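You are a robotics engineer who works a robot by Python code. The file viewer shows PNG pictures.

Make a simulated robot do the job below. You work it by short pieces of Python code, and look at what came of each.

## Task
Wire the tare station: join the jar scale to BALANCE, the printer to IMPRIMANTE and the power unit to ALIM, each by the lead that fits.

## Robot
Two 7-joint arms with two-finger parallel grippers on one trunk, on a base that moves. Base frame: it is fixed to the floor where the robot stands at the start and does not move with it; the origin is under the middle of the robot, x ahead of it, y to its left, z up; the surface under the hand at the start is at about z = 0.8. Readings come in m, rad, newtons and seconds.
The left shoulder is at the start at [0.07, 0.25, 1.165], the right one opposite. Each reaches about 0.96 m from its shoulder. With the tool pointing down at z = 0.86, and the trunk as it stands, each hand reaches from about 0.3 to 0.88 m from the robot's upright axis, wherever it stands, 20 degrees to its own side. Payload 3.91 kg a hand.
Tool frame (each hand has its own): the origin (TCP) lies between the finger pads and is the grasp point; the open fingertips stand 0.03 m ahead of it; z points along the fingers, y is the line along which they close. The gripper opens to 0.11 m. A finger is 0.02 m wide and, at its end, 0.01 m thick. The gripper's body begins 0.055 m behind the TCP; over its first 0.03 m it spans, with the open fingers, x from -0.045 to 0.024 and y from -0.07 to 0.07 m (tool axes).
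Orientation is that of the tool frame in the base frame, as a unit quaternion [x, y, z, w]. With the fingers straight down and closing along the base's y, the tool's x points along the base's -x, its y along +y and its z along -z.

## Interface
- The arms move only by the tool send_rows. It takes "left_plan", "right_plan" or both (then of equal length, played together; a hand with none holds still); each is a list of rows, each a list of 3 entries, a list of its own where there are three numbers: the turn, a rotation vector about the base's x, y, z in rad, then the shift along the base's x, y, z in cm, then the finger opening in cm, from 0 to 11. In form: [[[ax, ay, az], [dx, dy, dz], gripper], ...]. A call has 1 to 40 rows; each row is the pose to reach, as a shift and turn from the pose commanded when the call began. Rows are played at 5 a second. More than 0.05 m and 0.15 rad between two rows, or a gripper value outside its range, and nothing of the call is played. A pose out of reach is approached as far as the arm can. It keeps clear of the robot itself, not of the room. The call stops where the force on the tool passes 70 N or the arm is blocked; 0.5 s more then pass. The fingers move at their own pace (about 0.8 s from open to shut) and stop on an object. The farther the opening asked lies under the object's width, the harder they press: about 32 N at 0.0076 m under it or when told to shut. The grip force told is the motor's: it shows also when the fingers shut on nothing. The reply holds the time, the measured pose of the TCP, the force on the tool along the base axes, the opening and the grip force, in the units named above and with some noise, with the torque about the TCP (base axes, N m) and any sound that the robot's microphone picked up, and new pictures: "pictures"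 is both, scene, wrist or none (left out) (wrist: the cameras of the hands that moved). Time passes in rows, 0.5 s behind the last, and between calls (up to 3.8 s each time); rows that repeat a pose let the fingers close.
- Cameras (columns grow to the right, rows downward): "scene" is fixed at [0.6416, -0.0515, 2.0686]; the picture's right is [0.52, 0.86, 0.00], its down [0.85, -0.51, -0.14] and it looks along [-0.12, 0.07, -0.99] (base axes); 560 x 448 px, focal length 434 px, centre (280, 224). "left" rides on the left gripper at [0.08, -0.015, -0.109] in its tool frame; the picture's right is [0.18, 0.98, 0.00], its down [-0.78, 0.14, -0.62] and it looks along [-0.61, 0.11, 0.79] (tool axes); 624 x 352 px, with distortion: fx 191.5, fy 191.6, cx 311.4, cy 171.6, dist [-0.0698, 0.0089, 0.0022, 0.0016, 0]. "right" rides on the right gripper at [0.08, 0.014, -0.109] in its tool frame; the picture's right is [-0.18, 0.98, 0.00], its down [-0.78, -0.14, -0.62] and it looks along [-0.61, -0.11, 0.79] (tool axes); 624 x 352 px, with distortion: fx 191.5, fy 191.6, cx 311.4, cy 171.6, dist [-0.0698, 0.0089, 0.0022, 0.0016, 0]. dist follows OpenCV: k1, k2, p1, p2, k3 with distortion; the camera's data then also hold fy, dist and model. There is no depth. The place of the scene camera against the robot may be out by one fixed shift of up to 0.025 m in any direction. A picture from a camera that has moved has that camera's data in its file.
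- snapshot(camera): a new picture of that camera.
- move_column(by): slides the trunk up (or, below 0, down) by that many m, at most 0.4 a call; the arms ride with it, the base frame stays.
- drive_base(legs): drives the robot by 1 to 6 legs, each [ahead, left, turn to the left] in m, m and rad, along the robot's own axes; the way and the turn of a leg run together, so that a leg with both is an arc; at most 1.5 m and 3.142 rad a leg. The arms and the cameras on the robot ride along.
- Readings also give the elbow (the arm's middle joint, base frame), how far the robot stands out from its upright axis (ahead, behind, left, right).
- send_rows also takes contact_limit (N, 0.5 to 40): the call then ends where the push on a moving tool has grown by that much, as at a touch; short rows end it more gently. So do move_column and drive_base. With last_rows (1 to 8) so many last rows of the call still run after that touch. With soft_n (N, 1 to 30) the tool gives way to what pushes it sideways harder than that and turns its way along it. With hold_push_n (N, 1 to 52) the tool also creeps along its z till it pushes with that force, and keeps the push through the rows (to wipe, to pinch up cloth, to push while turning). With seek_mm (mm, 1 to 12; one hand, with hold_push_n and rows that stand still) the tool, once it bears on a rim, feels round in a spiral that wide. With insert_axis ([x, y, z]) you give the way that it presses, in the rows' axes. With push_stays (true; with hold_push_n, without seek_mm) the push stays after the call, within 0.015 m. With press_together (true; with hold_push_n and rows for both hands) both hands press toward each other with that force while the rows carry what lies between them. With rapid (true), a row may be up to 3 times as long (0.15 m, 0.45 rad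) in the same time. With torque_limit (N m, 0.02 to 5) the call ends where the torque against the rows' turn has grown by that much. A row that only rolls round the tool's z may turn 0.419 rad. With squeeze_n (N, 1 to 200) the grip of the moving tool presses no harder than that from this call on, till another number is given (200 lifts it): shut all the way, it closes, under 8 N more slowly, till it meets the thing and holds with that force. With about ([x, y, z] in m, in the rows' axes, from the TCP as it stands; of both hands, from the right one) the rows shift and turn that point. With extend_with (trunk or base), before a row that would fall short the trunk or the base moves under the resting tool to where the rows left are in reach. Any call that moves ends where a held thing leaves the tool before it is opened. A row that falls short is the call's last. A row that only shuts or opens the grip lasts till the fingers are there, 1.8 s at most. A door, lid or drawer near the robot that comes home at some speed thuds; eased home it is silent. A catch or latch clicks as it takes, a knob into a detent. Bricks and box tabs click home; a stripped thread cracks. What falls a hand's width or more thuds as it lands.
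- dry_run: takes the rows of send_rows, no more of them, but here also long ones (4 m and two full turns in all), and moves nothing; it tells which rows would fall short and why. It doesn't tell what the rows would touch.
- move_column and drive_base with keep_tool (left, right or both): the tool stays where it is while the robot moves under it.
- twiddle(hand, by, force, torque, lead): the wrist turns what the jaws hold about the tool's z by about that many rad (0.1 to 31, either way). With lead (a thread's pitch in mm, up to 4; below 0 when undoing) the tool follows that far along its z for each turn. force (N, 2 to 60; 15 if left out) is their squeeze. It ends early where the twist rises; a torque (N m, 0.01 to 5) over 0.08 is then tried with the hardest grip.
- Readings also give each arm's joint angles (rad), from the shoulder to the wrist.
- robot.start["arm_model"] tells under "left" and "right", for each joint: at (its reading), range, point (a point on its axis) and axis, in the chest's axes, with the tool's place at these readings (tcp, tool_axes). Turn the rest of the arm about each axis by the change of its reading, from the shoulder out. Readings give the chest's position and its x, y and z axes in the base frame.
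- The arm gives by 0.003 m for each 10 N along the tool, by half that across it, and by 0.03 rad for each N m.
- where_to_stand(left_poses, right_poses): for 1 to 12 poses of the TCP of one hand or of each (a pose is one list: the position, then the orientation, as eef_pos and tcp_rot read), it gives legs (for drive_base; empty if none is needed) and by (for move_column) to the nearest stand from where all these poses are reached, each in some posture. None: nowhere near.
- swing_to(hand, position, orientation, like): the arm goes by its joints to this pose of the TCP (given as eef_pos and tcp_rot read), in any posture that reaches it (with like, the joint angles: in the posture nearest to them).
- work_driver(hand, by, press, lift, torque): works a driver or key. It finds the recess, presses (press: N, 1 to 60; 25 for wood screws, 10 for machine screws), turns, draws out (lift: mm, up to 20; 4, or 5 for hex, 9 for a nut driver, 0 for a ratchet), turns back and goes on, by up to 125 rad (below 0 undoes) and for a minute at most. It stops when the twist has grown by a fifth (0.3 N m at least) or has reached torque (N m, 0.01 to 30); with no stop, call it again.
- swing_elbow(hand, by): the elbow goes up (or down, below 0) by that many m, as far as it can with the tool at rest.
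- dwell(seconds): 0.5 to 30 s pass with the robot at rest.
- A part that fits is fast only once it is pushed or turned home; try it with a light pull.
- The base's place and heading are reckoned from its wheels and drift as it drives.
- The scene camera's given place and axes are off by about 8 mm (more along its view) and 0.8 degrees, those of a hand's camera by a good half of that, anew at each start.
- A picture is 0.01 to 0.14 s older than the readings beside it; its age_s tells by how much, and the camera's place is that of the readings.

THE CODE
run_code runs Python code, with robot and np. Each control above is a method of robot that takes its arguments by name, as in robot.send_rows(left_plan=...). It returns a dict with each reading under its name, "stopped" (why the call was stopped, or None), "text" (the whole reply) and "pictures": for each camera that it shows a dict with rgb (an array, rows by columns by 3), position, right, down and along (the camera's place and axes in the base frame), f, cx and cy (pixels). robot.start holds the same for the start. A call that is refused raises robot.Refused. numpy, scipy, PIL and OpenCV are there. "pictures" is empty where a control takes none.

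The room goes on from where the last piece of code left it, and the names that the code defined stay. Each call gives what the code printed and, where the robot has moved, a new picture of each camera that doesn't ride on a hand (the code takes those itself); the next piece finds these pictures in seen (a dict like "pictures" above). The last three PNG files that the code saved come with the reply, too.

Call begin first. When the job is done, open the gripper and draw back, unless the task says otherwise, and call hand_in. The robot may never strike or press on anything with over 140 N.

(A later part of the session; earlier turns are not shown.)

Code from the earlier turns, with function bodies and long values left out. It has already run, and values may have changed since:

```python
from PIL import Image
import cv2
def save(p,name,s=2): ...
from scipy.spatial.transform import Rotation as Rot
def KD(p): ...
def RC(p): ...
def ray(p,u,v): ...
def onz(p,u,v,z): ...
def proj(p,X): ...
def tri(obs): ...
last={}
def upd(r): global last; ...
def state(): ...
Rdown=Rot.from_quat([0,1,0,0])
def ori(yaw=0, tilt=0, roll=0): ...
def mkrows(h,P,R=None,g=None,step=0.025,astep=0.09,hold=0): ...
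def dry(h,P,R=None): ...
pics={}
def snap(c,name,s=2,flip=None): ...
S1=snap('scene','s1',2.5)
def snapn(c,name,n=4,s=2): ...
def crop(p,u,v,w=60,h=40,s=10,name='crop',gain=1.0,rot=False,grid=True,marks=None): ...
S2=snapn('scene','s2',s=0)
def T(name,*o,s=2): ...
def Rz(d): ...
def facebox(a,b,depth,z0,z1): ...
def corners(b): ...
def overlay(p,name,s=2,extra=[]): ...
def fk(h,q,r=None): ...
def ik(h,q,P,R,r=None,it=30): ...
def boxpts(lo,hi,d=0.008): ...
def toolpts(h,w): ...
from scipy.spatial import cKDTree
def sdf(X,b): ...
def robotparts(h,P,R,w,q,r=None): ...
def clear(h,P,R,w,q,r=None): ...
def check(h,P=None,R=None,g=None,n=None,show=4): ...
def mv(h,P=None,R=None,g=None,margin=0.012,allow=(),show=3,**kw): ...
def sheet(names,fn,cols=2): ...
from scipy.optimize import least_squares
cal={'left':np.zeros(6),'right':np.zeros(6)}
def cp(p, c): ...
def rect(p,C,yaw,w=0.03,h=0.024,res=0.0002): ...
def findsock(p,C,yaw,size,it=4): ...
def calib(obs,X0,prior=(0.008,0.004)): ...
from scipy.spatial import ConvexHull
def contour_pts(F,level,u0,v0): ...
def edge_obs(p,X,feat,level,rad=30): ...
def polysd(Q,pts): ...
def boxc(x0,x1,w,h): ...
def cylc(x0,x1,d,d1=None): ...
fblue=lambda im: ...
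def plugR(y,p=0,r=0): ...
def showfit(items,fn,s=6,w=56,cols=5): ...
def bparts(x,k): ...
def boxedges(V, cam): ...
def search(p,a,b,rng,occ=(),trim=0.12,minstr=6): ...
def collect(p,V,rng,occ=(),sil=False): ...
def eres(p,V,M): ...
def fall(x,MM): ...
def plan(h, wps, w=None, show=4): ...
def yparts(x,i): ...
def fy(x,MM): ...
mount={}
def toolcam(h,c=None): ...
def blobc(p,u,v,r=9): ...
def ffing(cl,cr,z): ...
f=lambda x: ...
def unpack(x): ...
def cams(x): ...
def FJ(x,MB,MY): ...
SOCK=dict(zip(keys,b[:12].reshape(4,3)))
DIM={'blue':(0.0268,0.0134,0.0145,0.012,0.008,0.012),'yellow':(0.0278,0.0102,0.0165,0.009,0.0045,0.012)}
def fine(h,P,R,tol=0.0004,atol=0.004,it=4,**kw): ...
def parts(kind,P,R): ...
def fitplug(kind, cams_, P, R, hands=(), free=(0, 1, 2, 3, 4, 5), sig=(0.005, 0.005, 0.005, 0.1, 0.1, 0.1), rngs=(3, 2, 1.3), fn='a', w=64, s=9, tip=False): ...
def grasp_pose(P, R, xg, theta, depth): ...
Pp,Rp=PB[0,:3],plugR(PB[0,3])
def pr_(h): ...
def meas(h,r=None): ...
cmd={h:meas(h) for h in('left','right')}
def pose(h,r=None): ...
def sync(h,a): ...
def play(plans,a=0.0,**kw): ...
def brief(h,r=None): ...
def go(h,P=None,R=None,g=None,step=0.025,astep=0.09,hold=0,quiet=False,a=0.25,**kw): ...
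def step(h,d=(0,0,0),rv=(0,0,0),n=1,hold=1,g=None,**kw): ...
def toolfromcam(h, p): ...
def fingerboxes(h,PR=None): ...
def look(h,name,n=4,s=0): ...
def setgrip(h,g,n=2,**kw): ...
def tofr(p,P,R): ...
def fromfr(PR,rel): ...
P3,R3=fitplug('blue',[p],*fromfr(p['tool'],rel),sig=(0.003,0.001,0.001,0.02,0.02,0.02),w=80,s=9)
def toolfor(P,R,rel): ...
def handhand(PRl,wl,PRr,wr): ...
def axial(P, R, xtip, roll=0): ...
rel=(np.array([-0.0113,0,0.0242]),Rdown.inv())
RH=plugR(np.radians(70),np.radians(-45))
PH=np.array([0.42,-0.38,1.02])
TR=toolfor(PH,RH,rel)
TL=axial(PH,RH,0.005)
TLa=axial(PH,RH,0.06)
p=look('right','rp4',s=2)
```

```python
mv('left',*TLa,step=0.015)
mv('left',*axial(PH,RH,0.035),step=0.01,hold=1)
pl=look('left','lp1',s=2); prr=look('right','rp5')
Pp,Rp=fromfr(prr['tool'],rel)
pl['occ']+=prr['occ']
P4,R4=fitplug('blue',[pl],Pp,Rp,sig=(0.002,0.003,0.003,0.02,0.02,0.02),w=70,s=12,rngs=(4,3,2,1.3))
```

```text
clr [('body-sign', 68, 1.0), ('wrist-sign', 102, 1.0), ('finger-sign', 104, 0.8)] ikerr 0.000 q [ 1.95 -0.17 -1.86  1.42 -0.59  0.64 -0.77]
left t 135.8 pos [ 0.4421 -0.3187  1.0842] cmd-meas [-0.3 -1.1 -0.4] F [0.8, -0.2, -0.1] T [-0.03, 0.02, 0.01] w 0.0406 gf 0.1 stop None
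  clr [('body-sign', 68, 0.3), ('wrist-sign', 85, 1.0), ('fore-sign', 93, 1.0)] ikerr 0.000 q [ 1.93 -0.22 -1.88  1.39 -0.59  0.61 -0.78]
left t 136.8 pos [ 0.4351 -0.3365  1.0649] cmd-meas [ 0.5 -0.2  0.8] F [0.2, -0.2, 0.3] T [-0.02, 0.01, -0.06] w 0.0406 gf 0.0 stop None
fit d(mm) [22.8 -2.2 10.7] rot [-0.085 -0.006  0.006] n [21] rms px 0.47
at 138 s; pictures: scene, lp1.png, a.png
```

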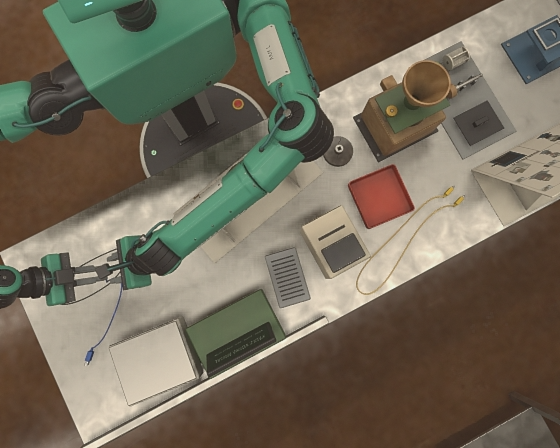

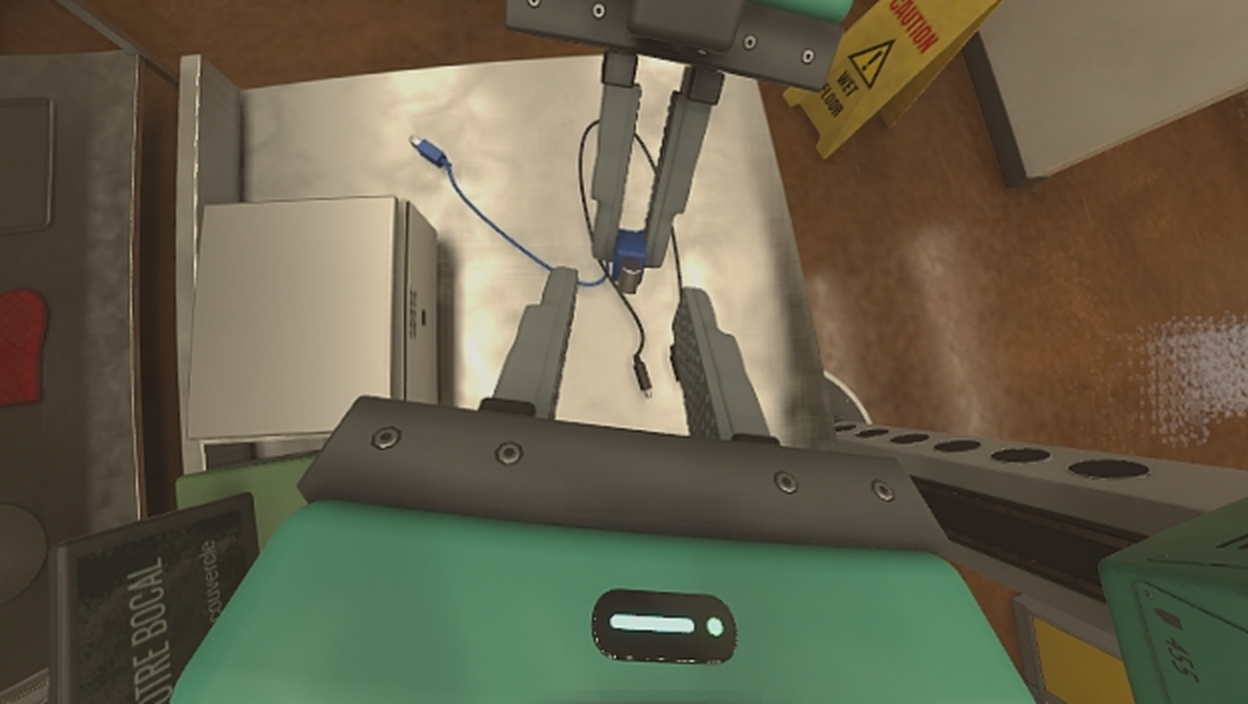

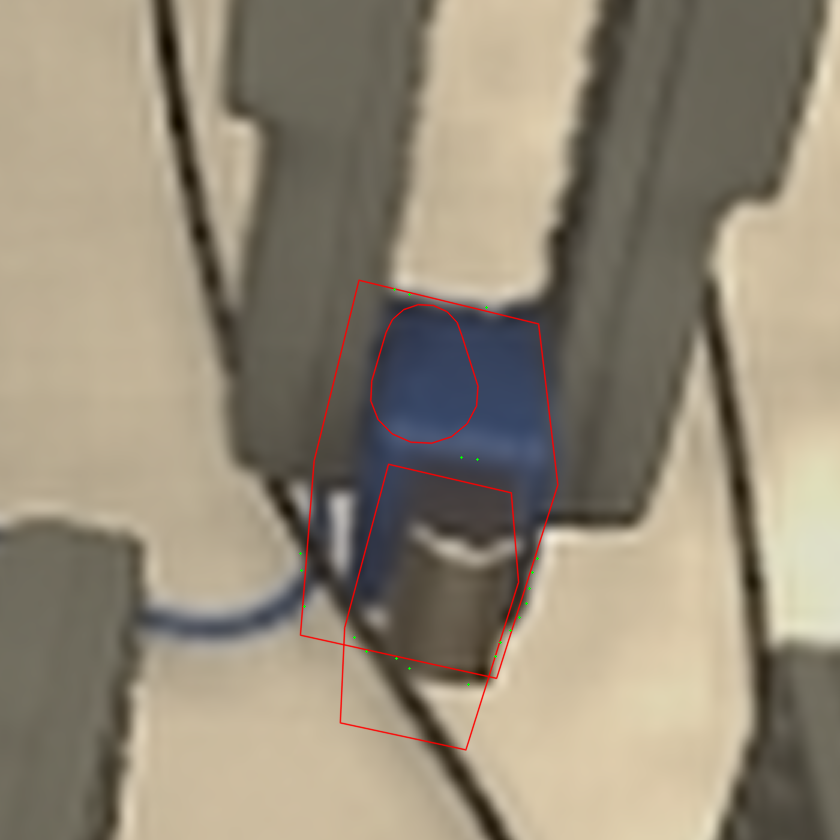

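```python
def ov(p,polys,fn='a',w=70,s=12,center=None,pts=None,gain='auto',boxes=True):
    Q=[proj(p,X) for X in polys]; u,v=np.vstack(Q[:1]).mean(0) if center is None else proj(p,center)[0]
    u0=int(round(u-w/2));v0=int(round(v-w/2)); im=crop(p,u,v,w,w,s,None,gain=gain)
    f=lambda q:np.round(((q-[u0,v0])*s+(s-1)/2)*16).astype(np.int32)
    cols=[(255,0,0),(0,255,0),(255,255,0),(255,0,255),(0,160,255)]
    for k,(X,q) in enumerate(zip(polys,Q)):
        c_=cols[k%5]
        if len(X)==8 and boxes:
            for i,j,_,_ in boxedges(X,p['position']): cv2.polylines(im,[f(q[[i,j]])],False,c_,1,cv2.LINE_AA,4)
        elif len(X)==4: cv2.polylines(im,[f(q)],True,c_,1,cv2.LINE_AA,4)
        else: cv2.polylines(im,[f(q[ConvexHull(q).vertices])],True,c_,1,cv2.LINE_AA,4)
    if fn: Image.fromarray(im).save(fn+'.png')
    return im
pa=parts('blue',Pp,Rp)
ov(pl,[pa[0],pa[2],prr['occ'][0],prr['occ'][2]],'a')
ov(prr,[pa[0],pa[2]],'b')
```

```text
at 138 s; pictures: a.png, b.png
```

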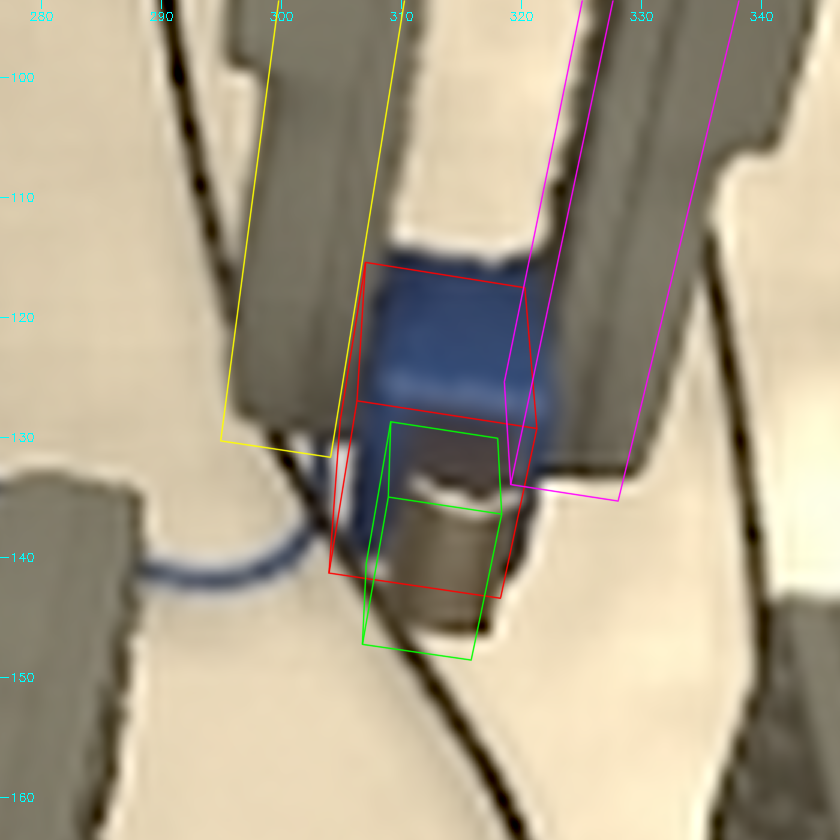

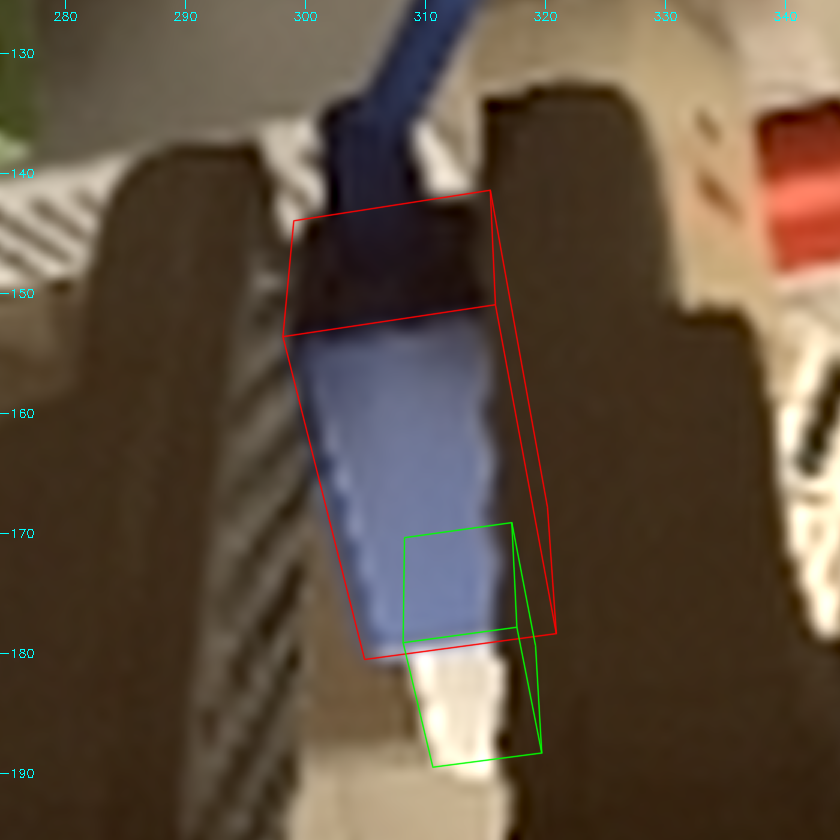

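```python
def pxshift(p,X,du,dv):
    u,v=proj(p,X)[0]; d=np.linalg.norm(X-p['position']); return p['position']+ray(p,u+du,v+dv)*d-X
Pq=Pp+pxshift(pl,Pp,1.8,-1.8)
dL=cmd['left'][0]-pl['tool'][0]; print(dL)
TL=axial(Pq,RH,0.006); 
go('left',axial(Pq,RH,0.022)[0],TL[1],g=3,step=0.006,a=0,contact_limit=4)
go('left',TL[0],TL[1],step=0.004,a=0,contact_limit=4)
pl=look('left','lp2'); prr=look('right','rp6')
Pp,Rp=fromfr(prr['tool'],rel); pa=parts('blue',Pp,Rp)
ov(pl,[pa[0],pa[2],prr['occ'][0],prr['occ'][2]],'a',w=80,s=11)
ov(prr,[pa[0],pa[2],pl['occ'][0],pl['occ'][2]],'b',w=80,s=11)
print('plug in L',tofr(pl,Pp,Rp)[0])
```

```text
[ 0.0014 -0.0007  0.0001]
left t 138.8 pos [ 0.4294 -0.3467  1.0576] cmd-meas [ 0.2 -0.2 -0.2] F [0.6, 0.2, 0.3] T [0.02, 0.02, -0.02] w 0.0296 gf 0.0 stop None
left t 140.1 pos [ 0.425  -0.3566  1.0441] cmd-meas [ 0.7 -0.9  2. ] F [0.3, -0.2, -0.8] T [0.0, 0.03, -0.01] w 0.0296 gf 0.1 stop None
plug in L [ 0.0015 -0.0017  0.0344]
at 141 s; pictures: scene, a.png, b.png
```

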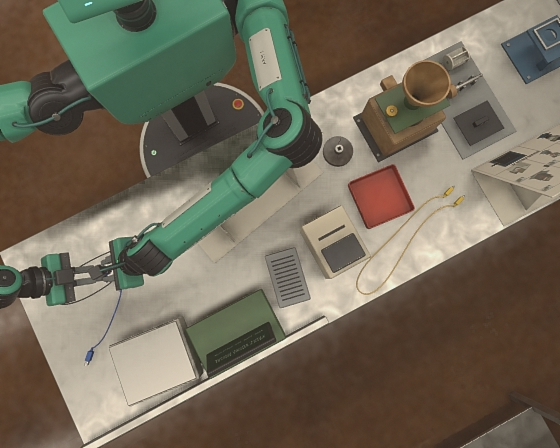

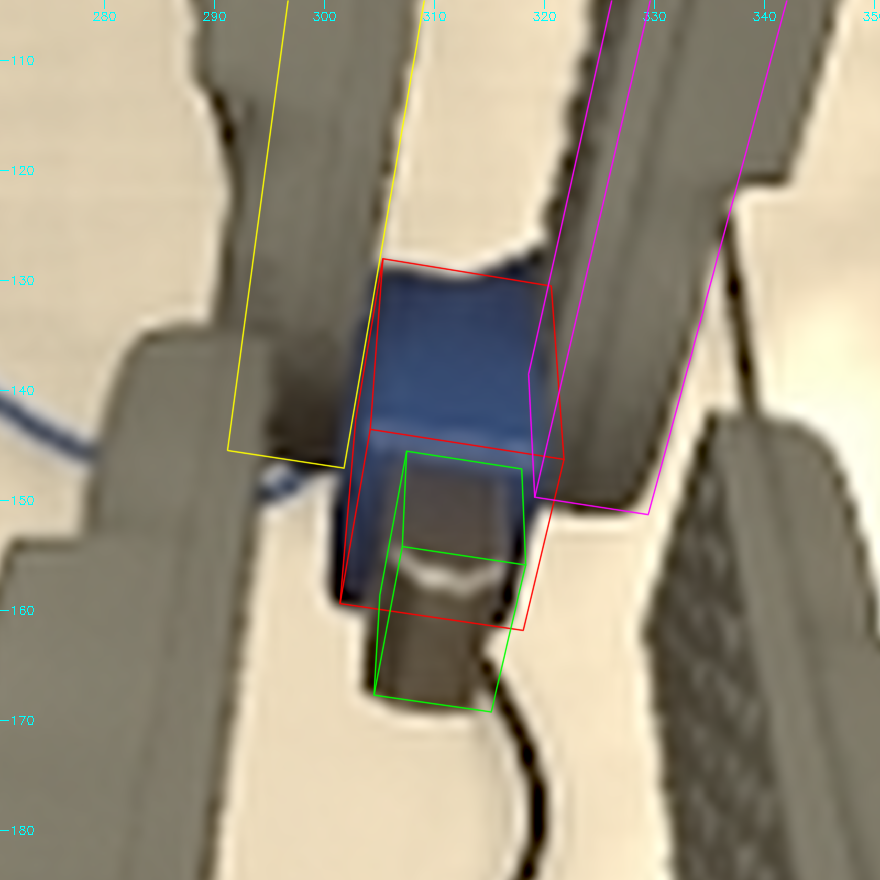

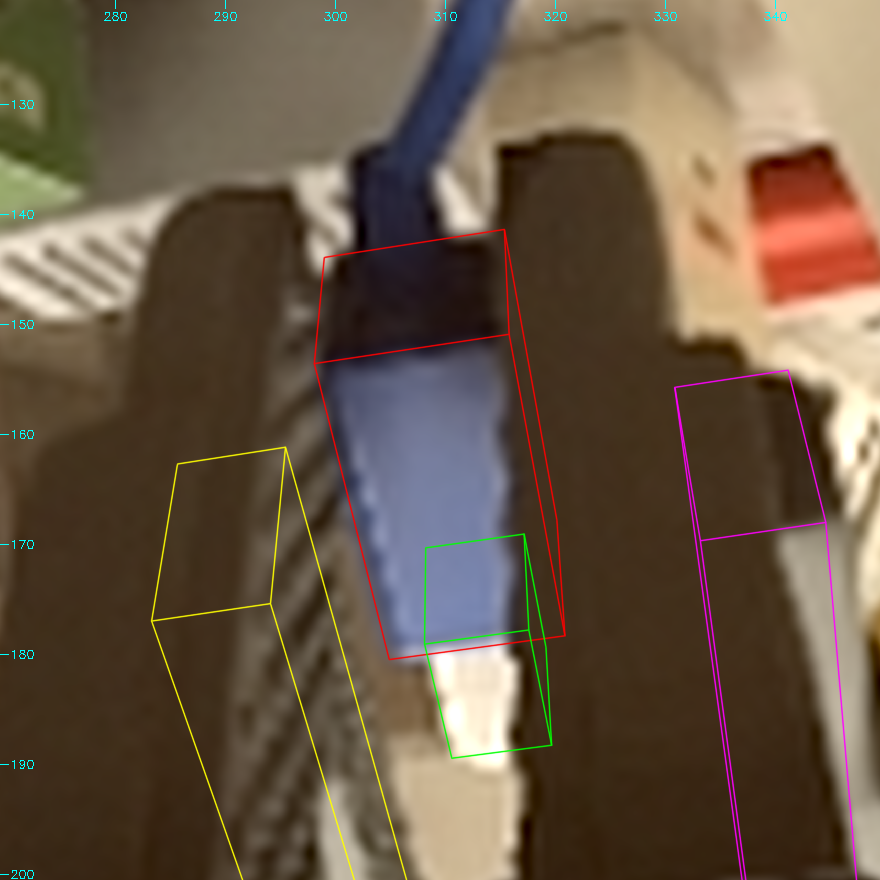

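```python
def tstep(h,d,**kw): return step(h,cmd[h][1].apply(d),**kw)
tstep('left',[0.001,-0.0022,0],hold=2)
pl=look('left','lp3'); 
Pp,Rp=fromfr(look('right','rp7')['tool'],rel); pa=parts('blue',Pp,Rp); print('plug in L',tofr(pl,Pp,Rp)[0])
ov(pl,[pa[0],pa[2]],'a',w=80,s=8)
setgrip('left',1.8,2); setgrip('left',0,4); brief('left');brief('right')
if last['left_width']>0.010:
    setgrip('right',3.6,4); brief('left');brief('right')
pl=look('left','lp4'); prr=look('right','rp8')
pa=parts('blue',Pp,Rp)
ov(pl,[pa[0],pa[2]],'b',w=80,s=8); ov(prr,[pa[0],pa[2]],'c',w=80,s=8)
```

```text
plug in L [-0.0023  0.0001  0.034 ]
left t 144.9 pos [ 0.4272 -0.3575  1.0459] cmd-meas [ 0.3 -1.4  0.9] F [3.1, -1.3, 0.5] T [0.01, -0.04, 0.1] w 0.0129 gf 32.1 stop None
right t 144.9 pos [ 0.4094 -0.4039  1.0312] cmd-meas [ 1.7 -0.  -1.9] F [-2.5, -0.7, -0.8] T [0.05, -0.01, 0.09] w 0.0129 gf 32.3 stop None
left t 146.1 pos [ 0.4262 -0.3575  1.0465] cmd-meas [ 1.3 -1.4  0.3] F [0.4, 0.9, -0.6] T [0.02, -0.01, 0.01] w 0.0129 gf 32.2 stop None
right t 146.1 pos [ 0.4104 -0.404   1.0302] cmd-meas [ 0.7  0.1 -0.9] F [-0.1, 0.1, 0.1] T [0.02, 0.0, 0.0] w 0.0357 gf 0.0 stop None
at 147 s; pictures: scene, a.png, b.png, c.png
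```

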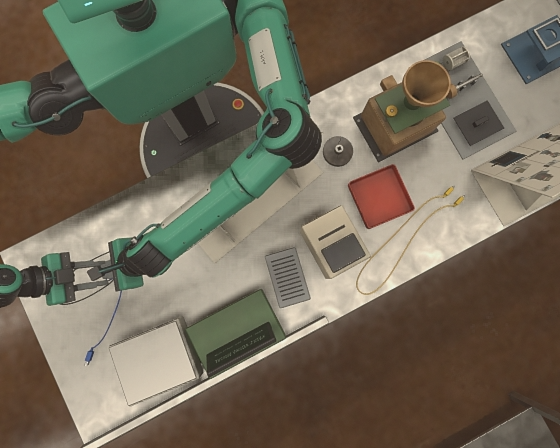

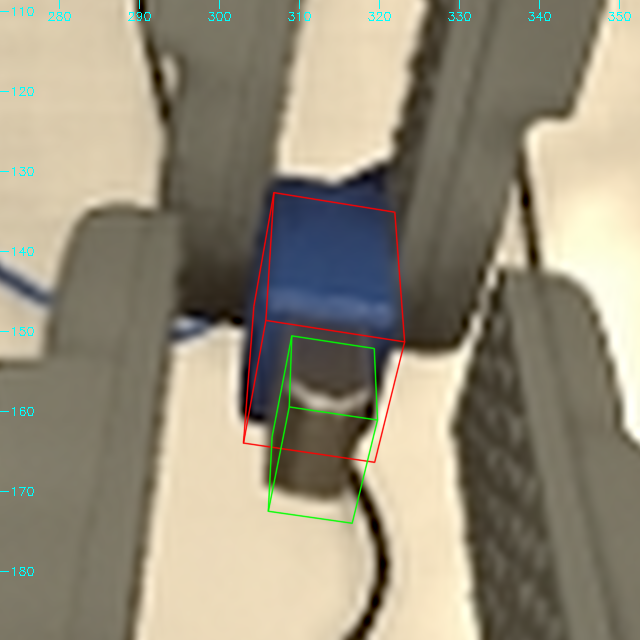

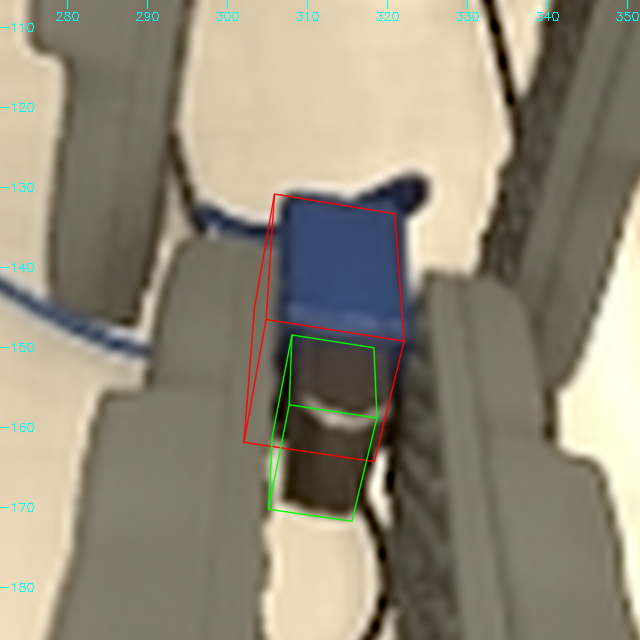

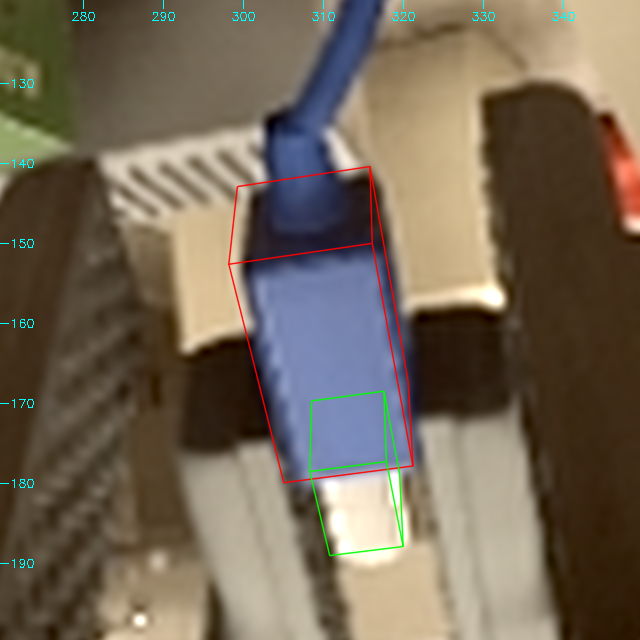

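```python
Pp,Rp=PH.copy(),RH
TRg=grasp_pose(Pp,RH,-0.013,25,0.009)
TRb=(TRg[0]+RH.apply([-0.008,0,0]),TRg[1])
print(handhand(cmd['left'],0.013,TRb,0.036),handhand(axial(Pp,RH,0.0044,90),0.013,TRg,0.036))
step('right',RH.apply([-0.008,0,0]),n=2,contact_limit=5)
mv('right',*TRb,step=0.006,astep=0.07,a=0)
P0,R0_=cmd['left']; ax=RH.apply([1,0,0])
mv('left',P0,Rot.from_rotvec(ax*np.pi/2)*R0_,a=0,hold=1)
pl=look('left','lp5',s=2); prr=look('right','rp9')
Rp=RH*Rot.from_euler('x',90,degrees=True)
relL=(np.array([0,0,0.034]),cmd['left'][1].inv()*Rp); print(relL[1].as_matrix())
Pp,Rp=fromfr(pl['tool'],relL); pa=parts('blue',Pp,Rp)
ov(prr,[pa[0],pa[2],pl['occ'][0],pl['occ'][2]],'b',w=80,s=11)
```

```text
[('finger/finger', 13), ('finger/body', 75), ('body/finger', 98), ('body/body', 119)] [('finger/finger', 10), ('finger/body', 67), ('body/finger', 90), ('body/body', 95)]
  clr [('cam-table', 145, 1.0), ('body-scale', 163, 1.0), ('finger-scale', 172, 1.0)] ikerr 0.000 q [ 1.23  1.81 -1.55  2.04  2.86 -0.92 -1.71]
right t 149.8 pos [ 0.4068 -0.4124  1.0129] cmd-meas [ 1.4 -0.1 -0.6] F [-0.1, 0.3, -0.4] T [-0.03, -0.03, 0.03] w 0.0357 gf 0.0 stop None
  clr [('body-sign', 48, 0.9), ('wrist-sign', 65, 1.0), ('fore-sign', 77, 0.0)] ikerr 0.000 q [ 2.1  -0.37 -2.11  1.34  0.    0.52  0.4 ]
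left t 153.8 pos [ 0.4285 -0.3593  1.0455] cmd-meas [-1.   0.4  1.3] F [0.6, 0.0, 0.9] T [0.01, 0.01, -0.02] w 0.013 gf 31.9 stop None
[[-0. -0.  1.]
 [-0.  1.  0.]
 [-1. -0. -0.]]
at 156 s; pictures: scene, lp5.png, b.png
```

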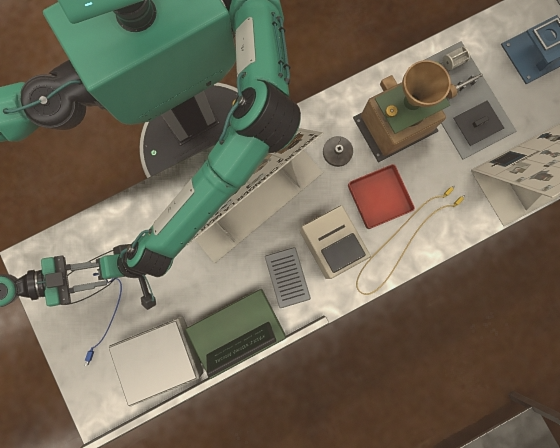

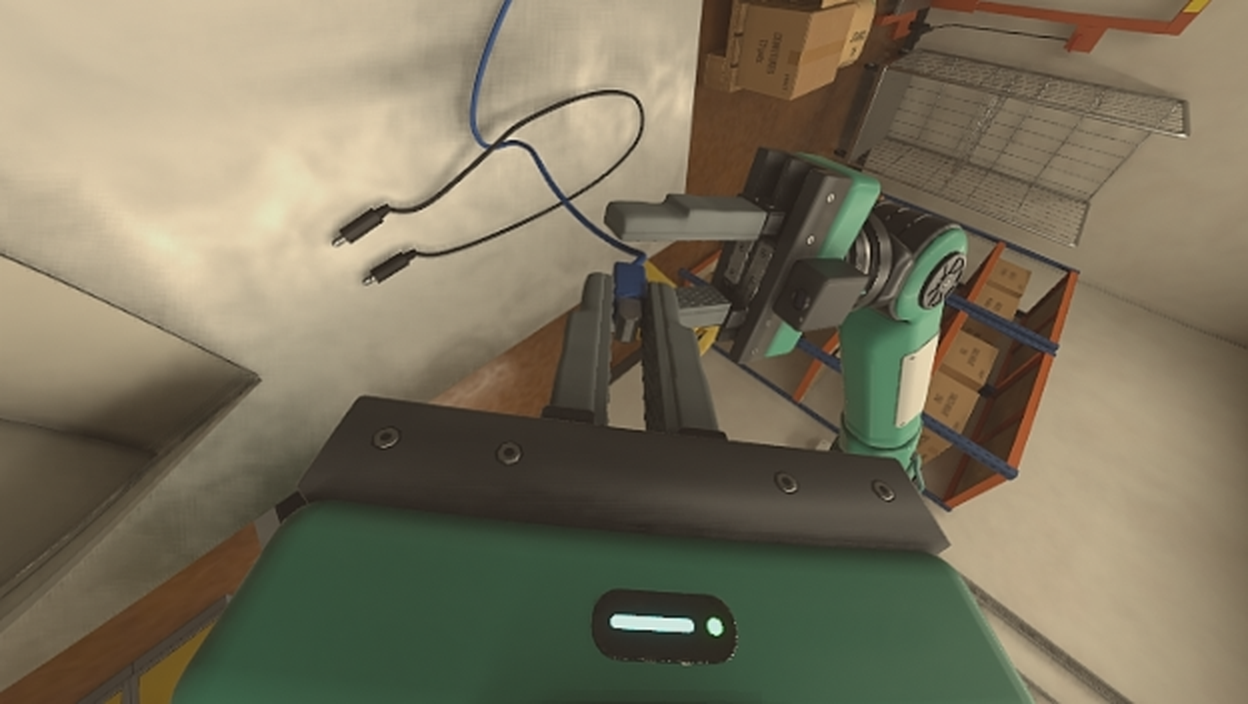

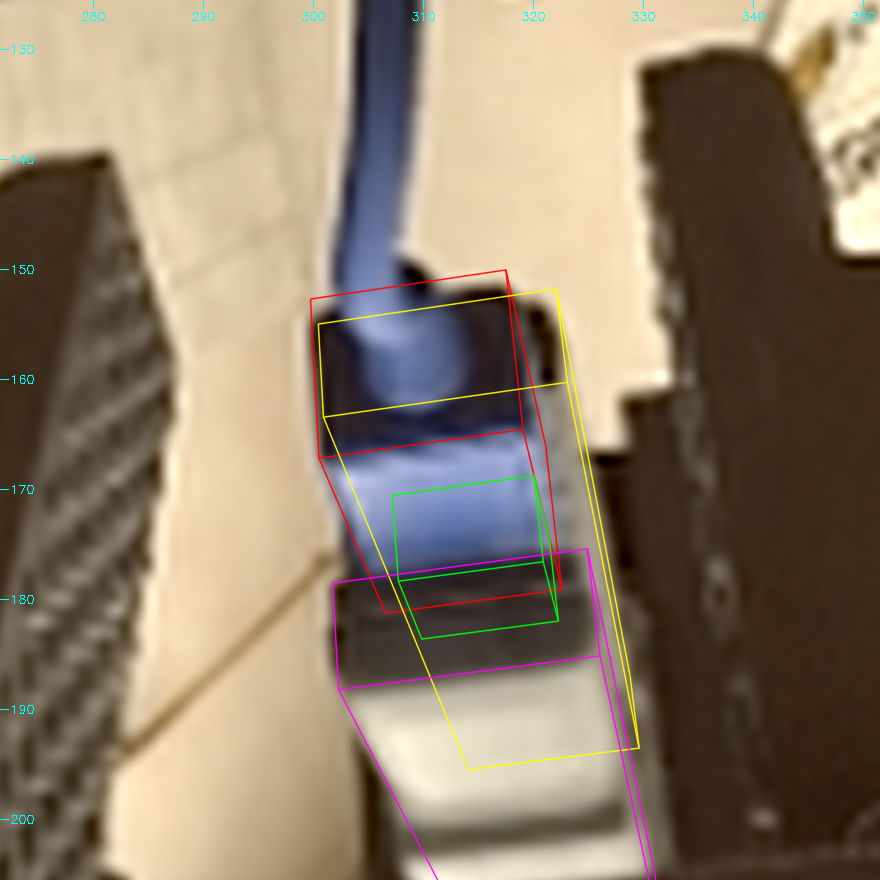

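```python
crop(pl,250,72,60,50,12,'c')
Pt,Rt=prr['tool']; print('plug in R',tofr(prr,Pp,Rp)[0],tofr(prr,Pp,Rp)[1].as_matrix().round(3))
want=TRg[1].inv().apply(PH-TRg[0]); print(want)
have=tofr(prr,Pp+pxshift(prr,Pp,0.3,0.7),Rp)[0]
tstep('right',have-want,n=3,hold=1,contact_limit=4)
pl=look('left','lp6'); prr=look('right','rp10')
Pp,Rp=fromfr(pl['tool'],relL); pa=parts('blue',Pp,Rp); print('plug in R',tofr(prr,Pp,Rp)[0])
relw=(want,TRg[1].inv()*RH*Rot.from_euler('x',90,degrees=True)); pw=parts('blue',*fromfr(prr['tool'],relw))
ov(prr,[pw[0],pa[0]],'b',w=80,s=11)
ov(pl,[pa[0],pa[2],prr['occ'][0],prr['occ'][2]],'a',w=80,s=11)
```

```text
plug in R [-0.0185  0.0002  0.0266] [[-0.909 -0.417  0.001]
 [ 0.    -0.002 -1.   ]
 [ 0.417 -0.909  0.002]]
[-0.0118  0.      0.0265]
plug in R [-0.0112  0.0013  0.0275]
at 160 s; pictures: scene, c.png, b.png, a.png
```

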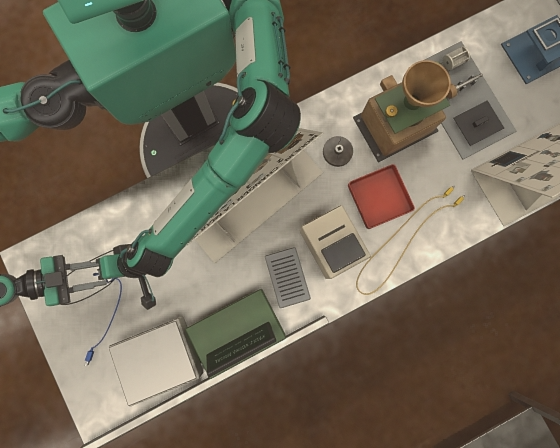

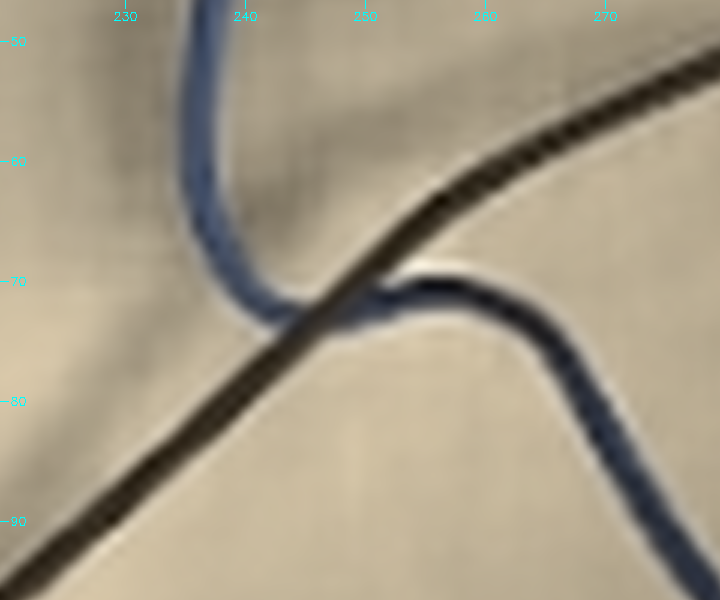

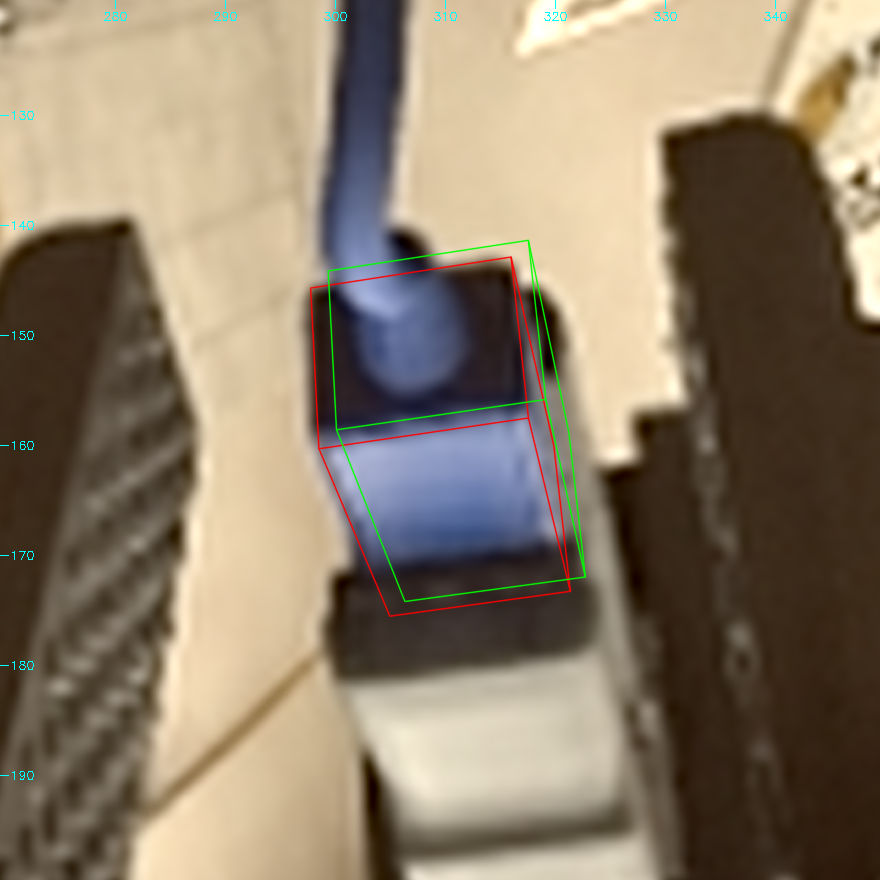

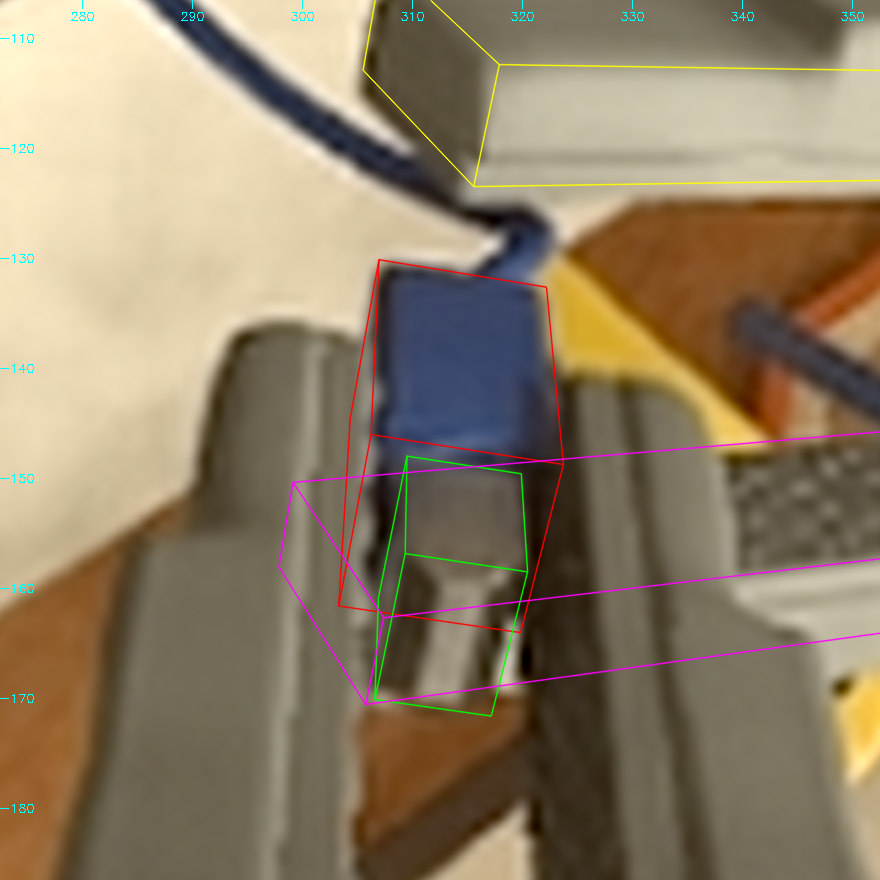

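```python
setgrip('right',2.0,2); setgrip('right',0,4); brief('right');brief('left')
assert last['right_width']>0.011
setgrip('left',3.2,4); brief('right');brief('left')
tstep('left',[0,0,-0.028],n=5,contact_limit=5)
pl=look('left','lp7'); prr=look('right','rp11')
Pp,Rp=fromfr(prr['tool'],relw); pa=parts('blue',Pp,Rp)
ov(prr,[pa[0],pa[2]],'b',w=70,s=12)
ov(pl,[pa[0],pa[2],prr['occ'][0],prr['occ'][2]],'a',w=70,s=12)
```

```text
right t 161.5 pos [ 0.4082 -0.4102  1.0198] cmd-meas [ 0.4 -0.1 -0.6] F [1.1, -0.1, -0.2] T [-0.02, 0.01, 0.0] w 0.0147 gf 31.5 stop None
left t 161.5 pos [ 0.4284 -0.3591  1.0457] cmd-meas [-0.9  0.2  1.1] F [-1.2, 0.4, 0.8] T [0.03, -0.01, -0.03] w 0.0129 gf 32.7 stop None
right t 162.7 pos [ 0.4082 -0.4104  1.0197] cmd-meas [ 0.4  0.1 -0.5] F [-0.5, -0.4, 0.3] T [-0.01, 0.0, -0.01] w 0.0147 gf 31.8 stop None
left t 162.7 pos [ 0.4281 -0.359   1.0454] cmd-meas [-0.6  0.1  1.4] F [-0.3, 0.1, -0.2] T [0.03, 0.03, -0.04] w 0.0317 gf 0.1 stop None
at 165 s; pictures: scene, b.png, a.png
```

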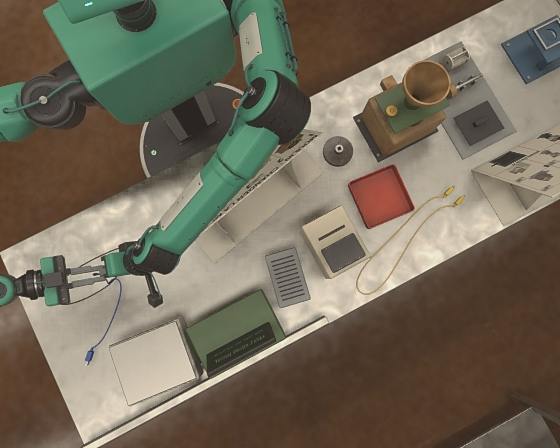

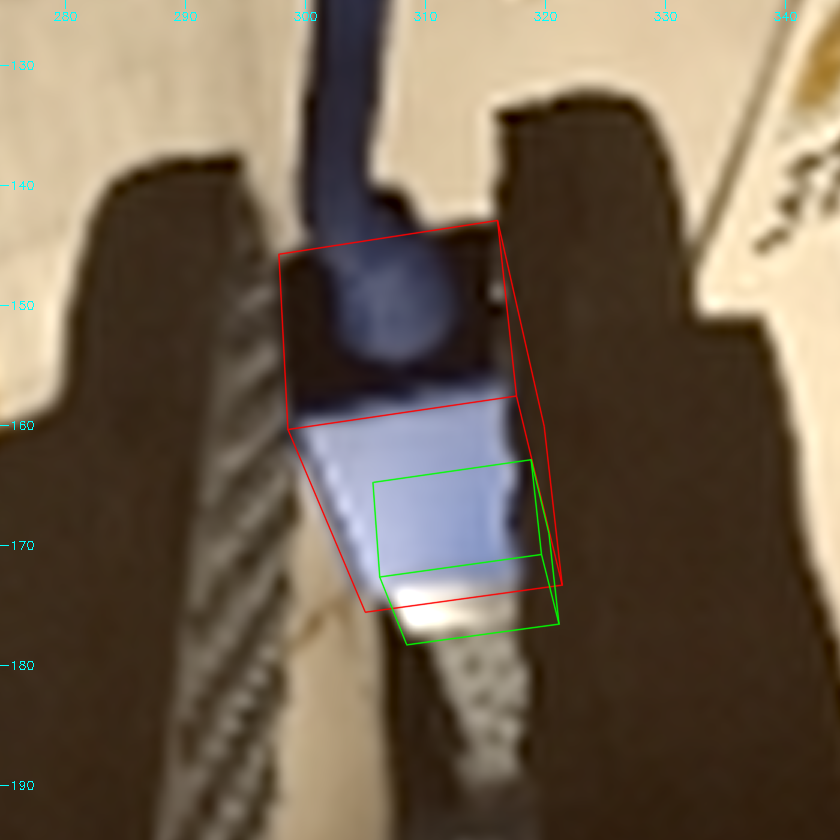

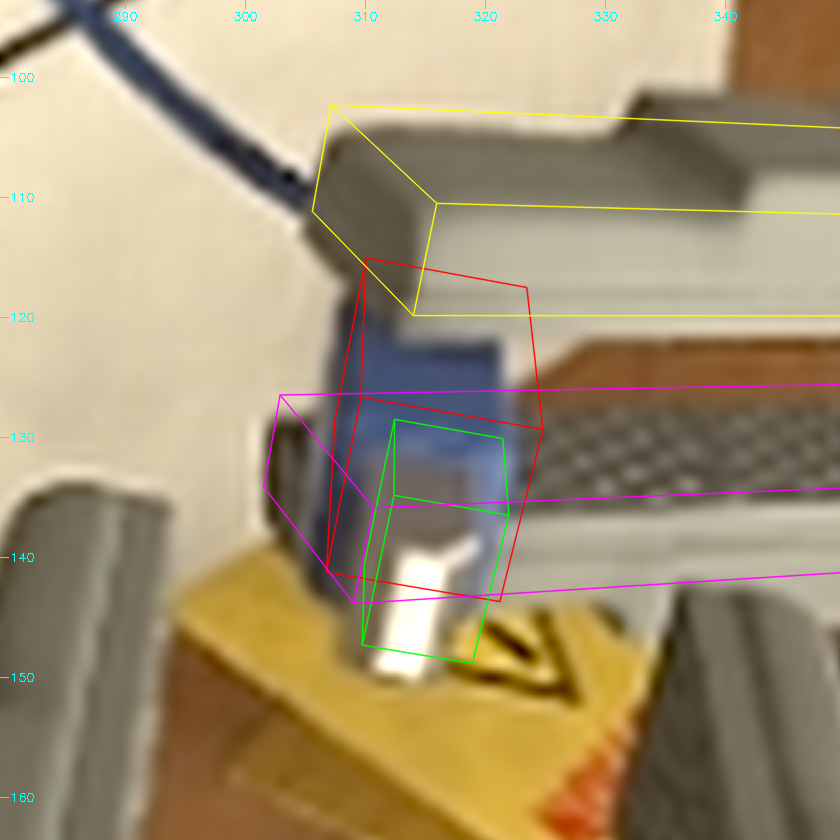

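```python
DIM['blue']=(0.0265,0.013,0.015,0.012,0.008,0.0117)
relR=(tofr(prr,Pp+pxshift(prr,Pp,0,-0.8),Rp)[0],relw[1]); print(relR[0])
tstep('left',[0,0,-0.06],n=4)
mv('left',[0.47,-0.10,1.22],ori(50,-30))
# face headings from long horizontal edges
def edgeline(names,a,b,rng=3,zfix=None):
    a=np.array(a,float);b=np.array(b,float)
    for g in (rng,2,1.5):
        O=[]
        for n in names:
            p=cp(pics[n],cal['left' if n[0] in 'lL' else 'right']); R_=search(p,a,b,g,trim=0.05)
            if R_: O.append((p,np.array([[f,*Q,*nn] for f,Q,nn in R_])))
        def fun(x):
            A=a+[x[0],0,x[2]];B=b+[x[1],0,x[2]]
            return np.concatenate([((proj(p,A+M[:,:1]*(B-A))-M[:,1:3])*M[:,3:5]).sum(1)/0.3 for p,M in O]+[[x[2]/(zfix or 0.005)]])
        s_=least_squares(fun,np.zeros(3),x_scale=0.001,loss='cauchy'); x=s_.x; a=a+[x[0],0,x[2]];b=b+[x[1],0,x[2]]
    print(a,b,'heading',-np.degrees(np.arctan2(b[0]-a[0],b[1]-a[1])).round(2),'n',[len(M) for p,M in O],'med',np.median(np.abs(s_.fun))*0.3)
    return a,b
ta,tb=edgeline(['r1','r2','r4','rc4','rc5','rc3'],[0.6335,-0.315,0.873],[0.646,-0.09,0.873])
sa,sb=edgeline(['r4','rc1','rc4','rc5','rc3','lp1'],[0.563,-0.515,0.869],[0.593,-0.33,0.869])
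p=cp(pics['r4'],cal['right'])
ims=[crop(p,*proj(p,(a+b)/2)[0],260,80,4,None,marks=proj(p,np.linspace(a,b,8))) for a,b in((ta,tb),(sa,sb))]
p=cp(pics['rc5'],cal['right'])
ims+=[crop(p,*proj(p,(a+b)/2)[0],260,80,4,None,marks=proj(p,np.linspace(a,b,8))) for a,b in((ta,tb),(sa,sb))]
Image.fromarray(np.vstack(ims)).save('a.png')
```

```text
[-0.0112  0.0001  0.0269]
  clr [('body-sign', 40, 0.1), ('finger-sign', 62, 0.5), ('wrist-sign', 125, 0.0)] ikerr 0.000 q [ 2.11  0.23 -1.7   1.54 -0.6   1.31 -1.05]
left t 171.5 pos [ 0.4692 -0.1011  1.2206] cmd-meas [ 0.6  0.8 -0.5] F [-0.2, -0.2, 0.9] T [0.04, 0.02, -0.01] w 0.0317 gf 0.1 stop None
[ 0.6369 -0.315   0.8738] [ 0.6569 -0.09    0.8738] heading -5.07 n [69, 95, 77, 23624, 36, 63] med 0.23189838328345358
[ 0.5624 -0.515   0.8728] [ 0.5935 -0.33    0.8728] heading -9.52 n [148, 126, 95, 103, 4, 27] med 0.34026149376077247
at 171 s; pictures: scene, a.png
```

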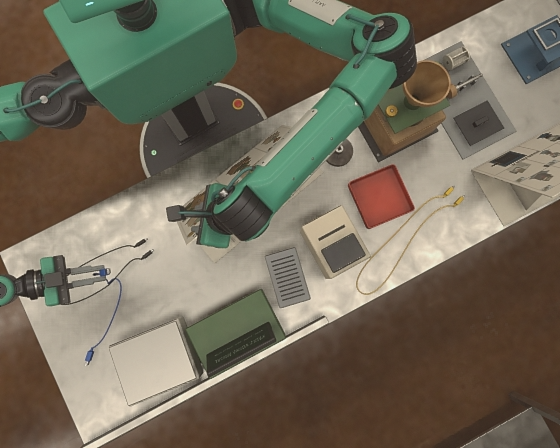

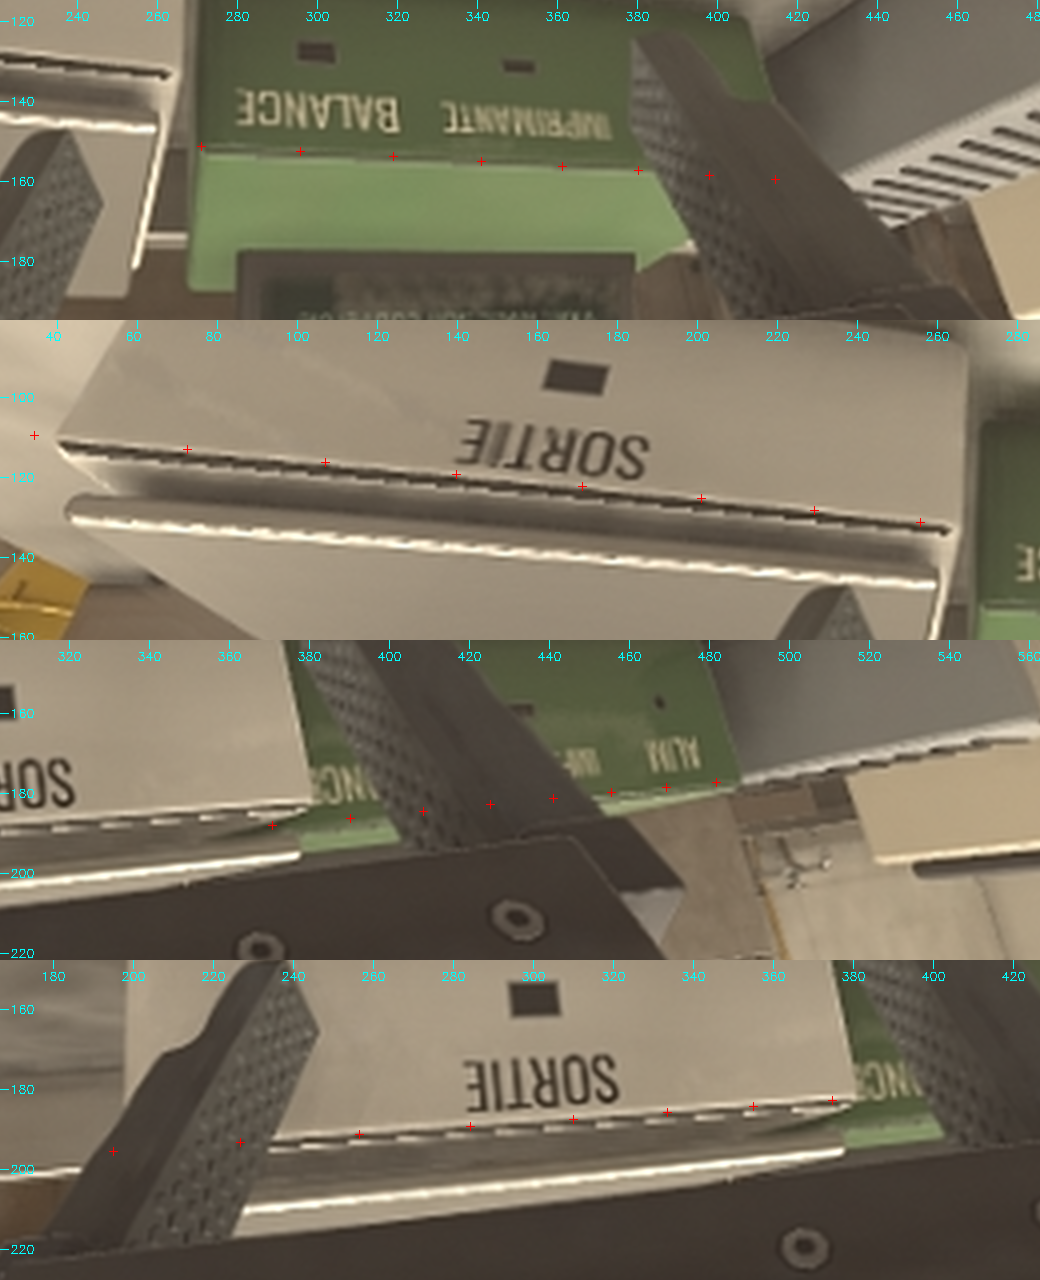

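```python
for n,ya,yb in [('r4',-0.315,-0.16),('r1',-0.24,-0.09),('l2',-0.315,-0.17),('l5',-0.315,-0.09),('L0',-0.315,-0.09),('l1',-0.18,-0.09)]:
    print(n,end=' '); edgeline([n],[0.635+(ya+0.315)*0.055,ya,0.873],[0.635+(yb+0.315)*0.055,yb,0.873],zfix=1e-5)
a=onz(S1,467/2.5,822/2.5,0.873);b_=onz(S1,655/2.5,724/2.5,0.873);print(np.degrees(np.arctan2(b_[0]-a[0],b_[1]-a[1])))
a=onz(S2,70+121/3,120+683/3,0.885);b_=onz(S2,70+316/3,120+603/3,0.885);print('scale',np.degrees(np.arctan2(b_[0]-a[0],b_[1]-a[1])))
```

```text
r4 [ 0.6436 -0.315   0.873 ] [ 0.6526 -0.16    0.873 ] heading -3.33 n [70] med 0.13770871158907094
r1 [ 0.6449 -0.24    0.873 ] [ 0.654 -0.09   0.873] heading -3.47 n [60] med 0.11117946490962134
l2 [ 0.6339 -0.315   0.873 ] [ 0.643 -0.17   0.873] heading -3.59 n [35] med 0.06629373627190935
l5 [ 0.6359 -0.315   0.873 ] [ 0.6496 -0.09    0.873 ] heading -3.48 n [70] med 0.08280669171639678
L0 [ 0.6362 -0.315   0.873 ] [ 0.6501 -0.09    0.873 ] heading -3.53 n [56] med 0.08545172253271159
l1 [ 0.6409 -0.18    0.873 ] [ 0.647 -0.09   0.873] heading -3.92 n [20] med 0.06998882384165594
3.833795783750913
scale 9.018149618079269
at 171 s; pictures: none, as the robot has not moved
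```

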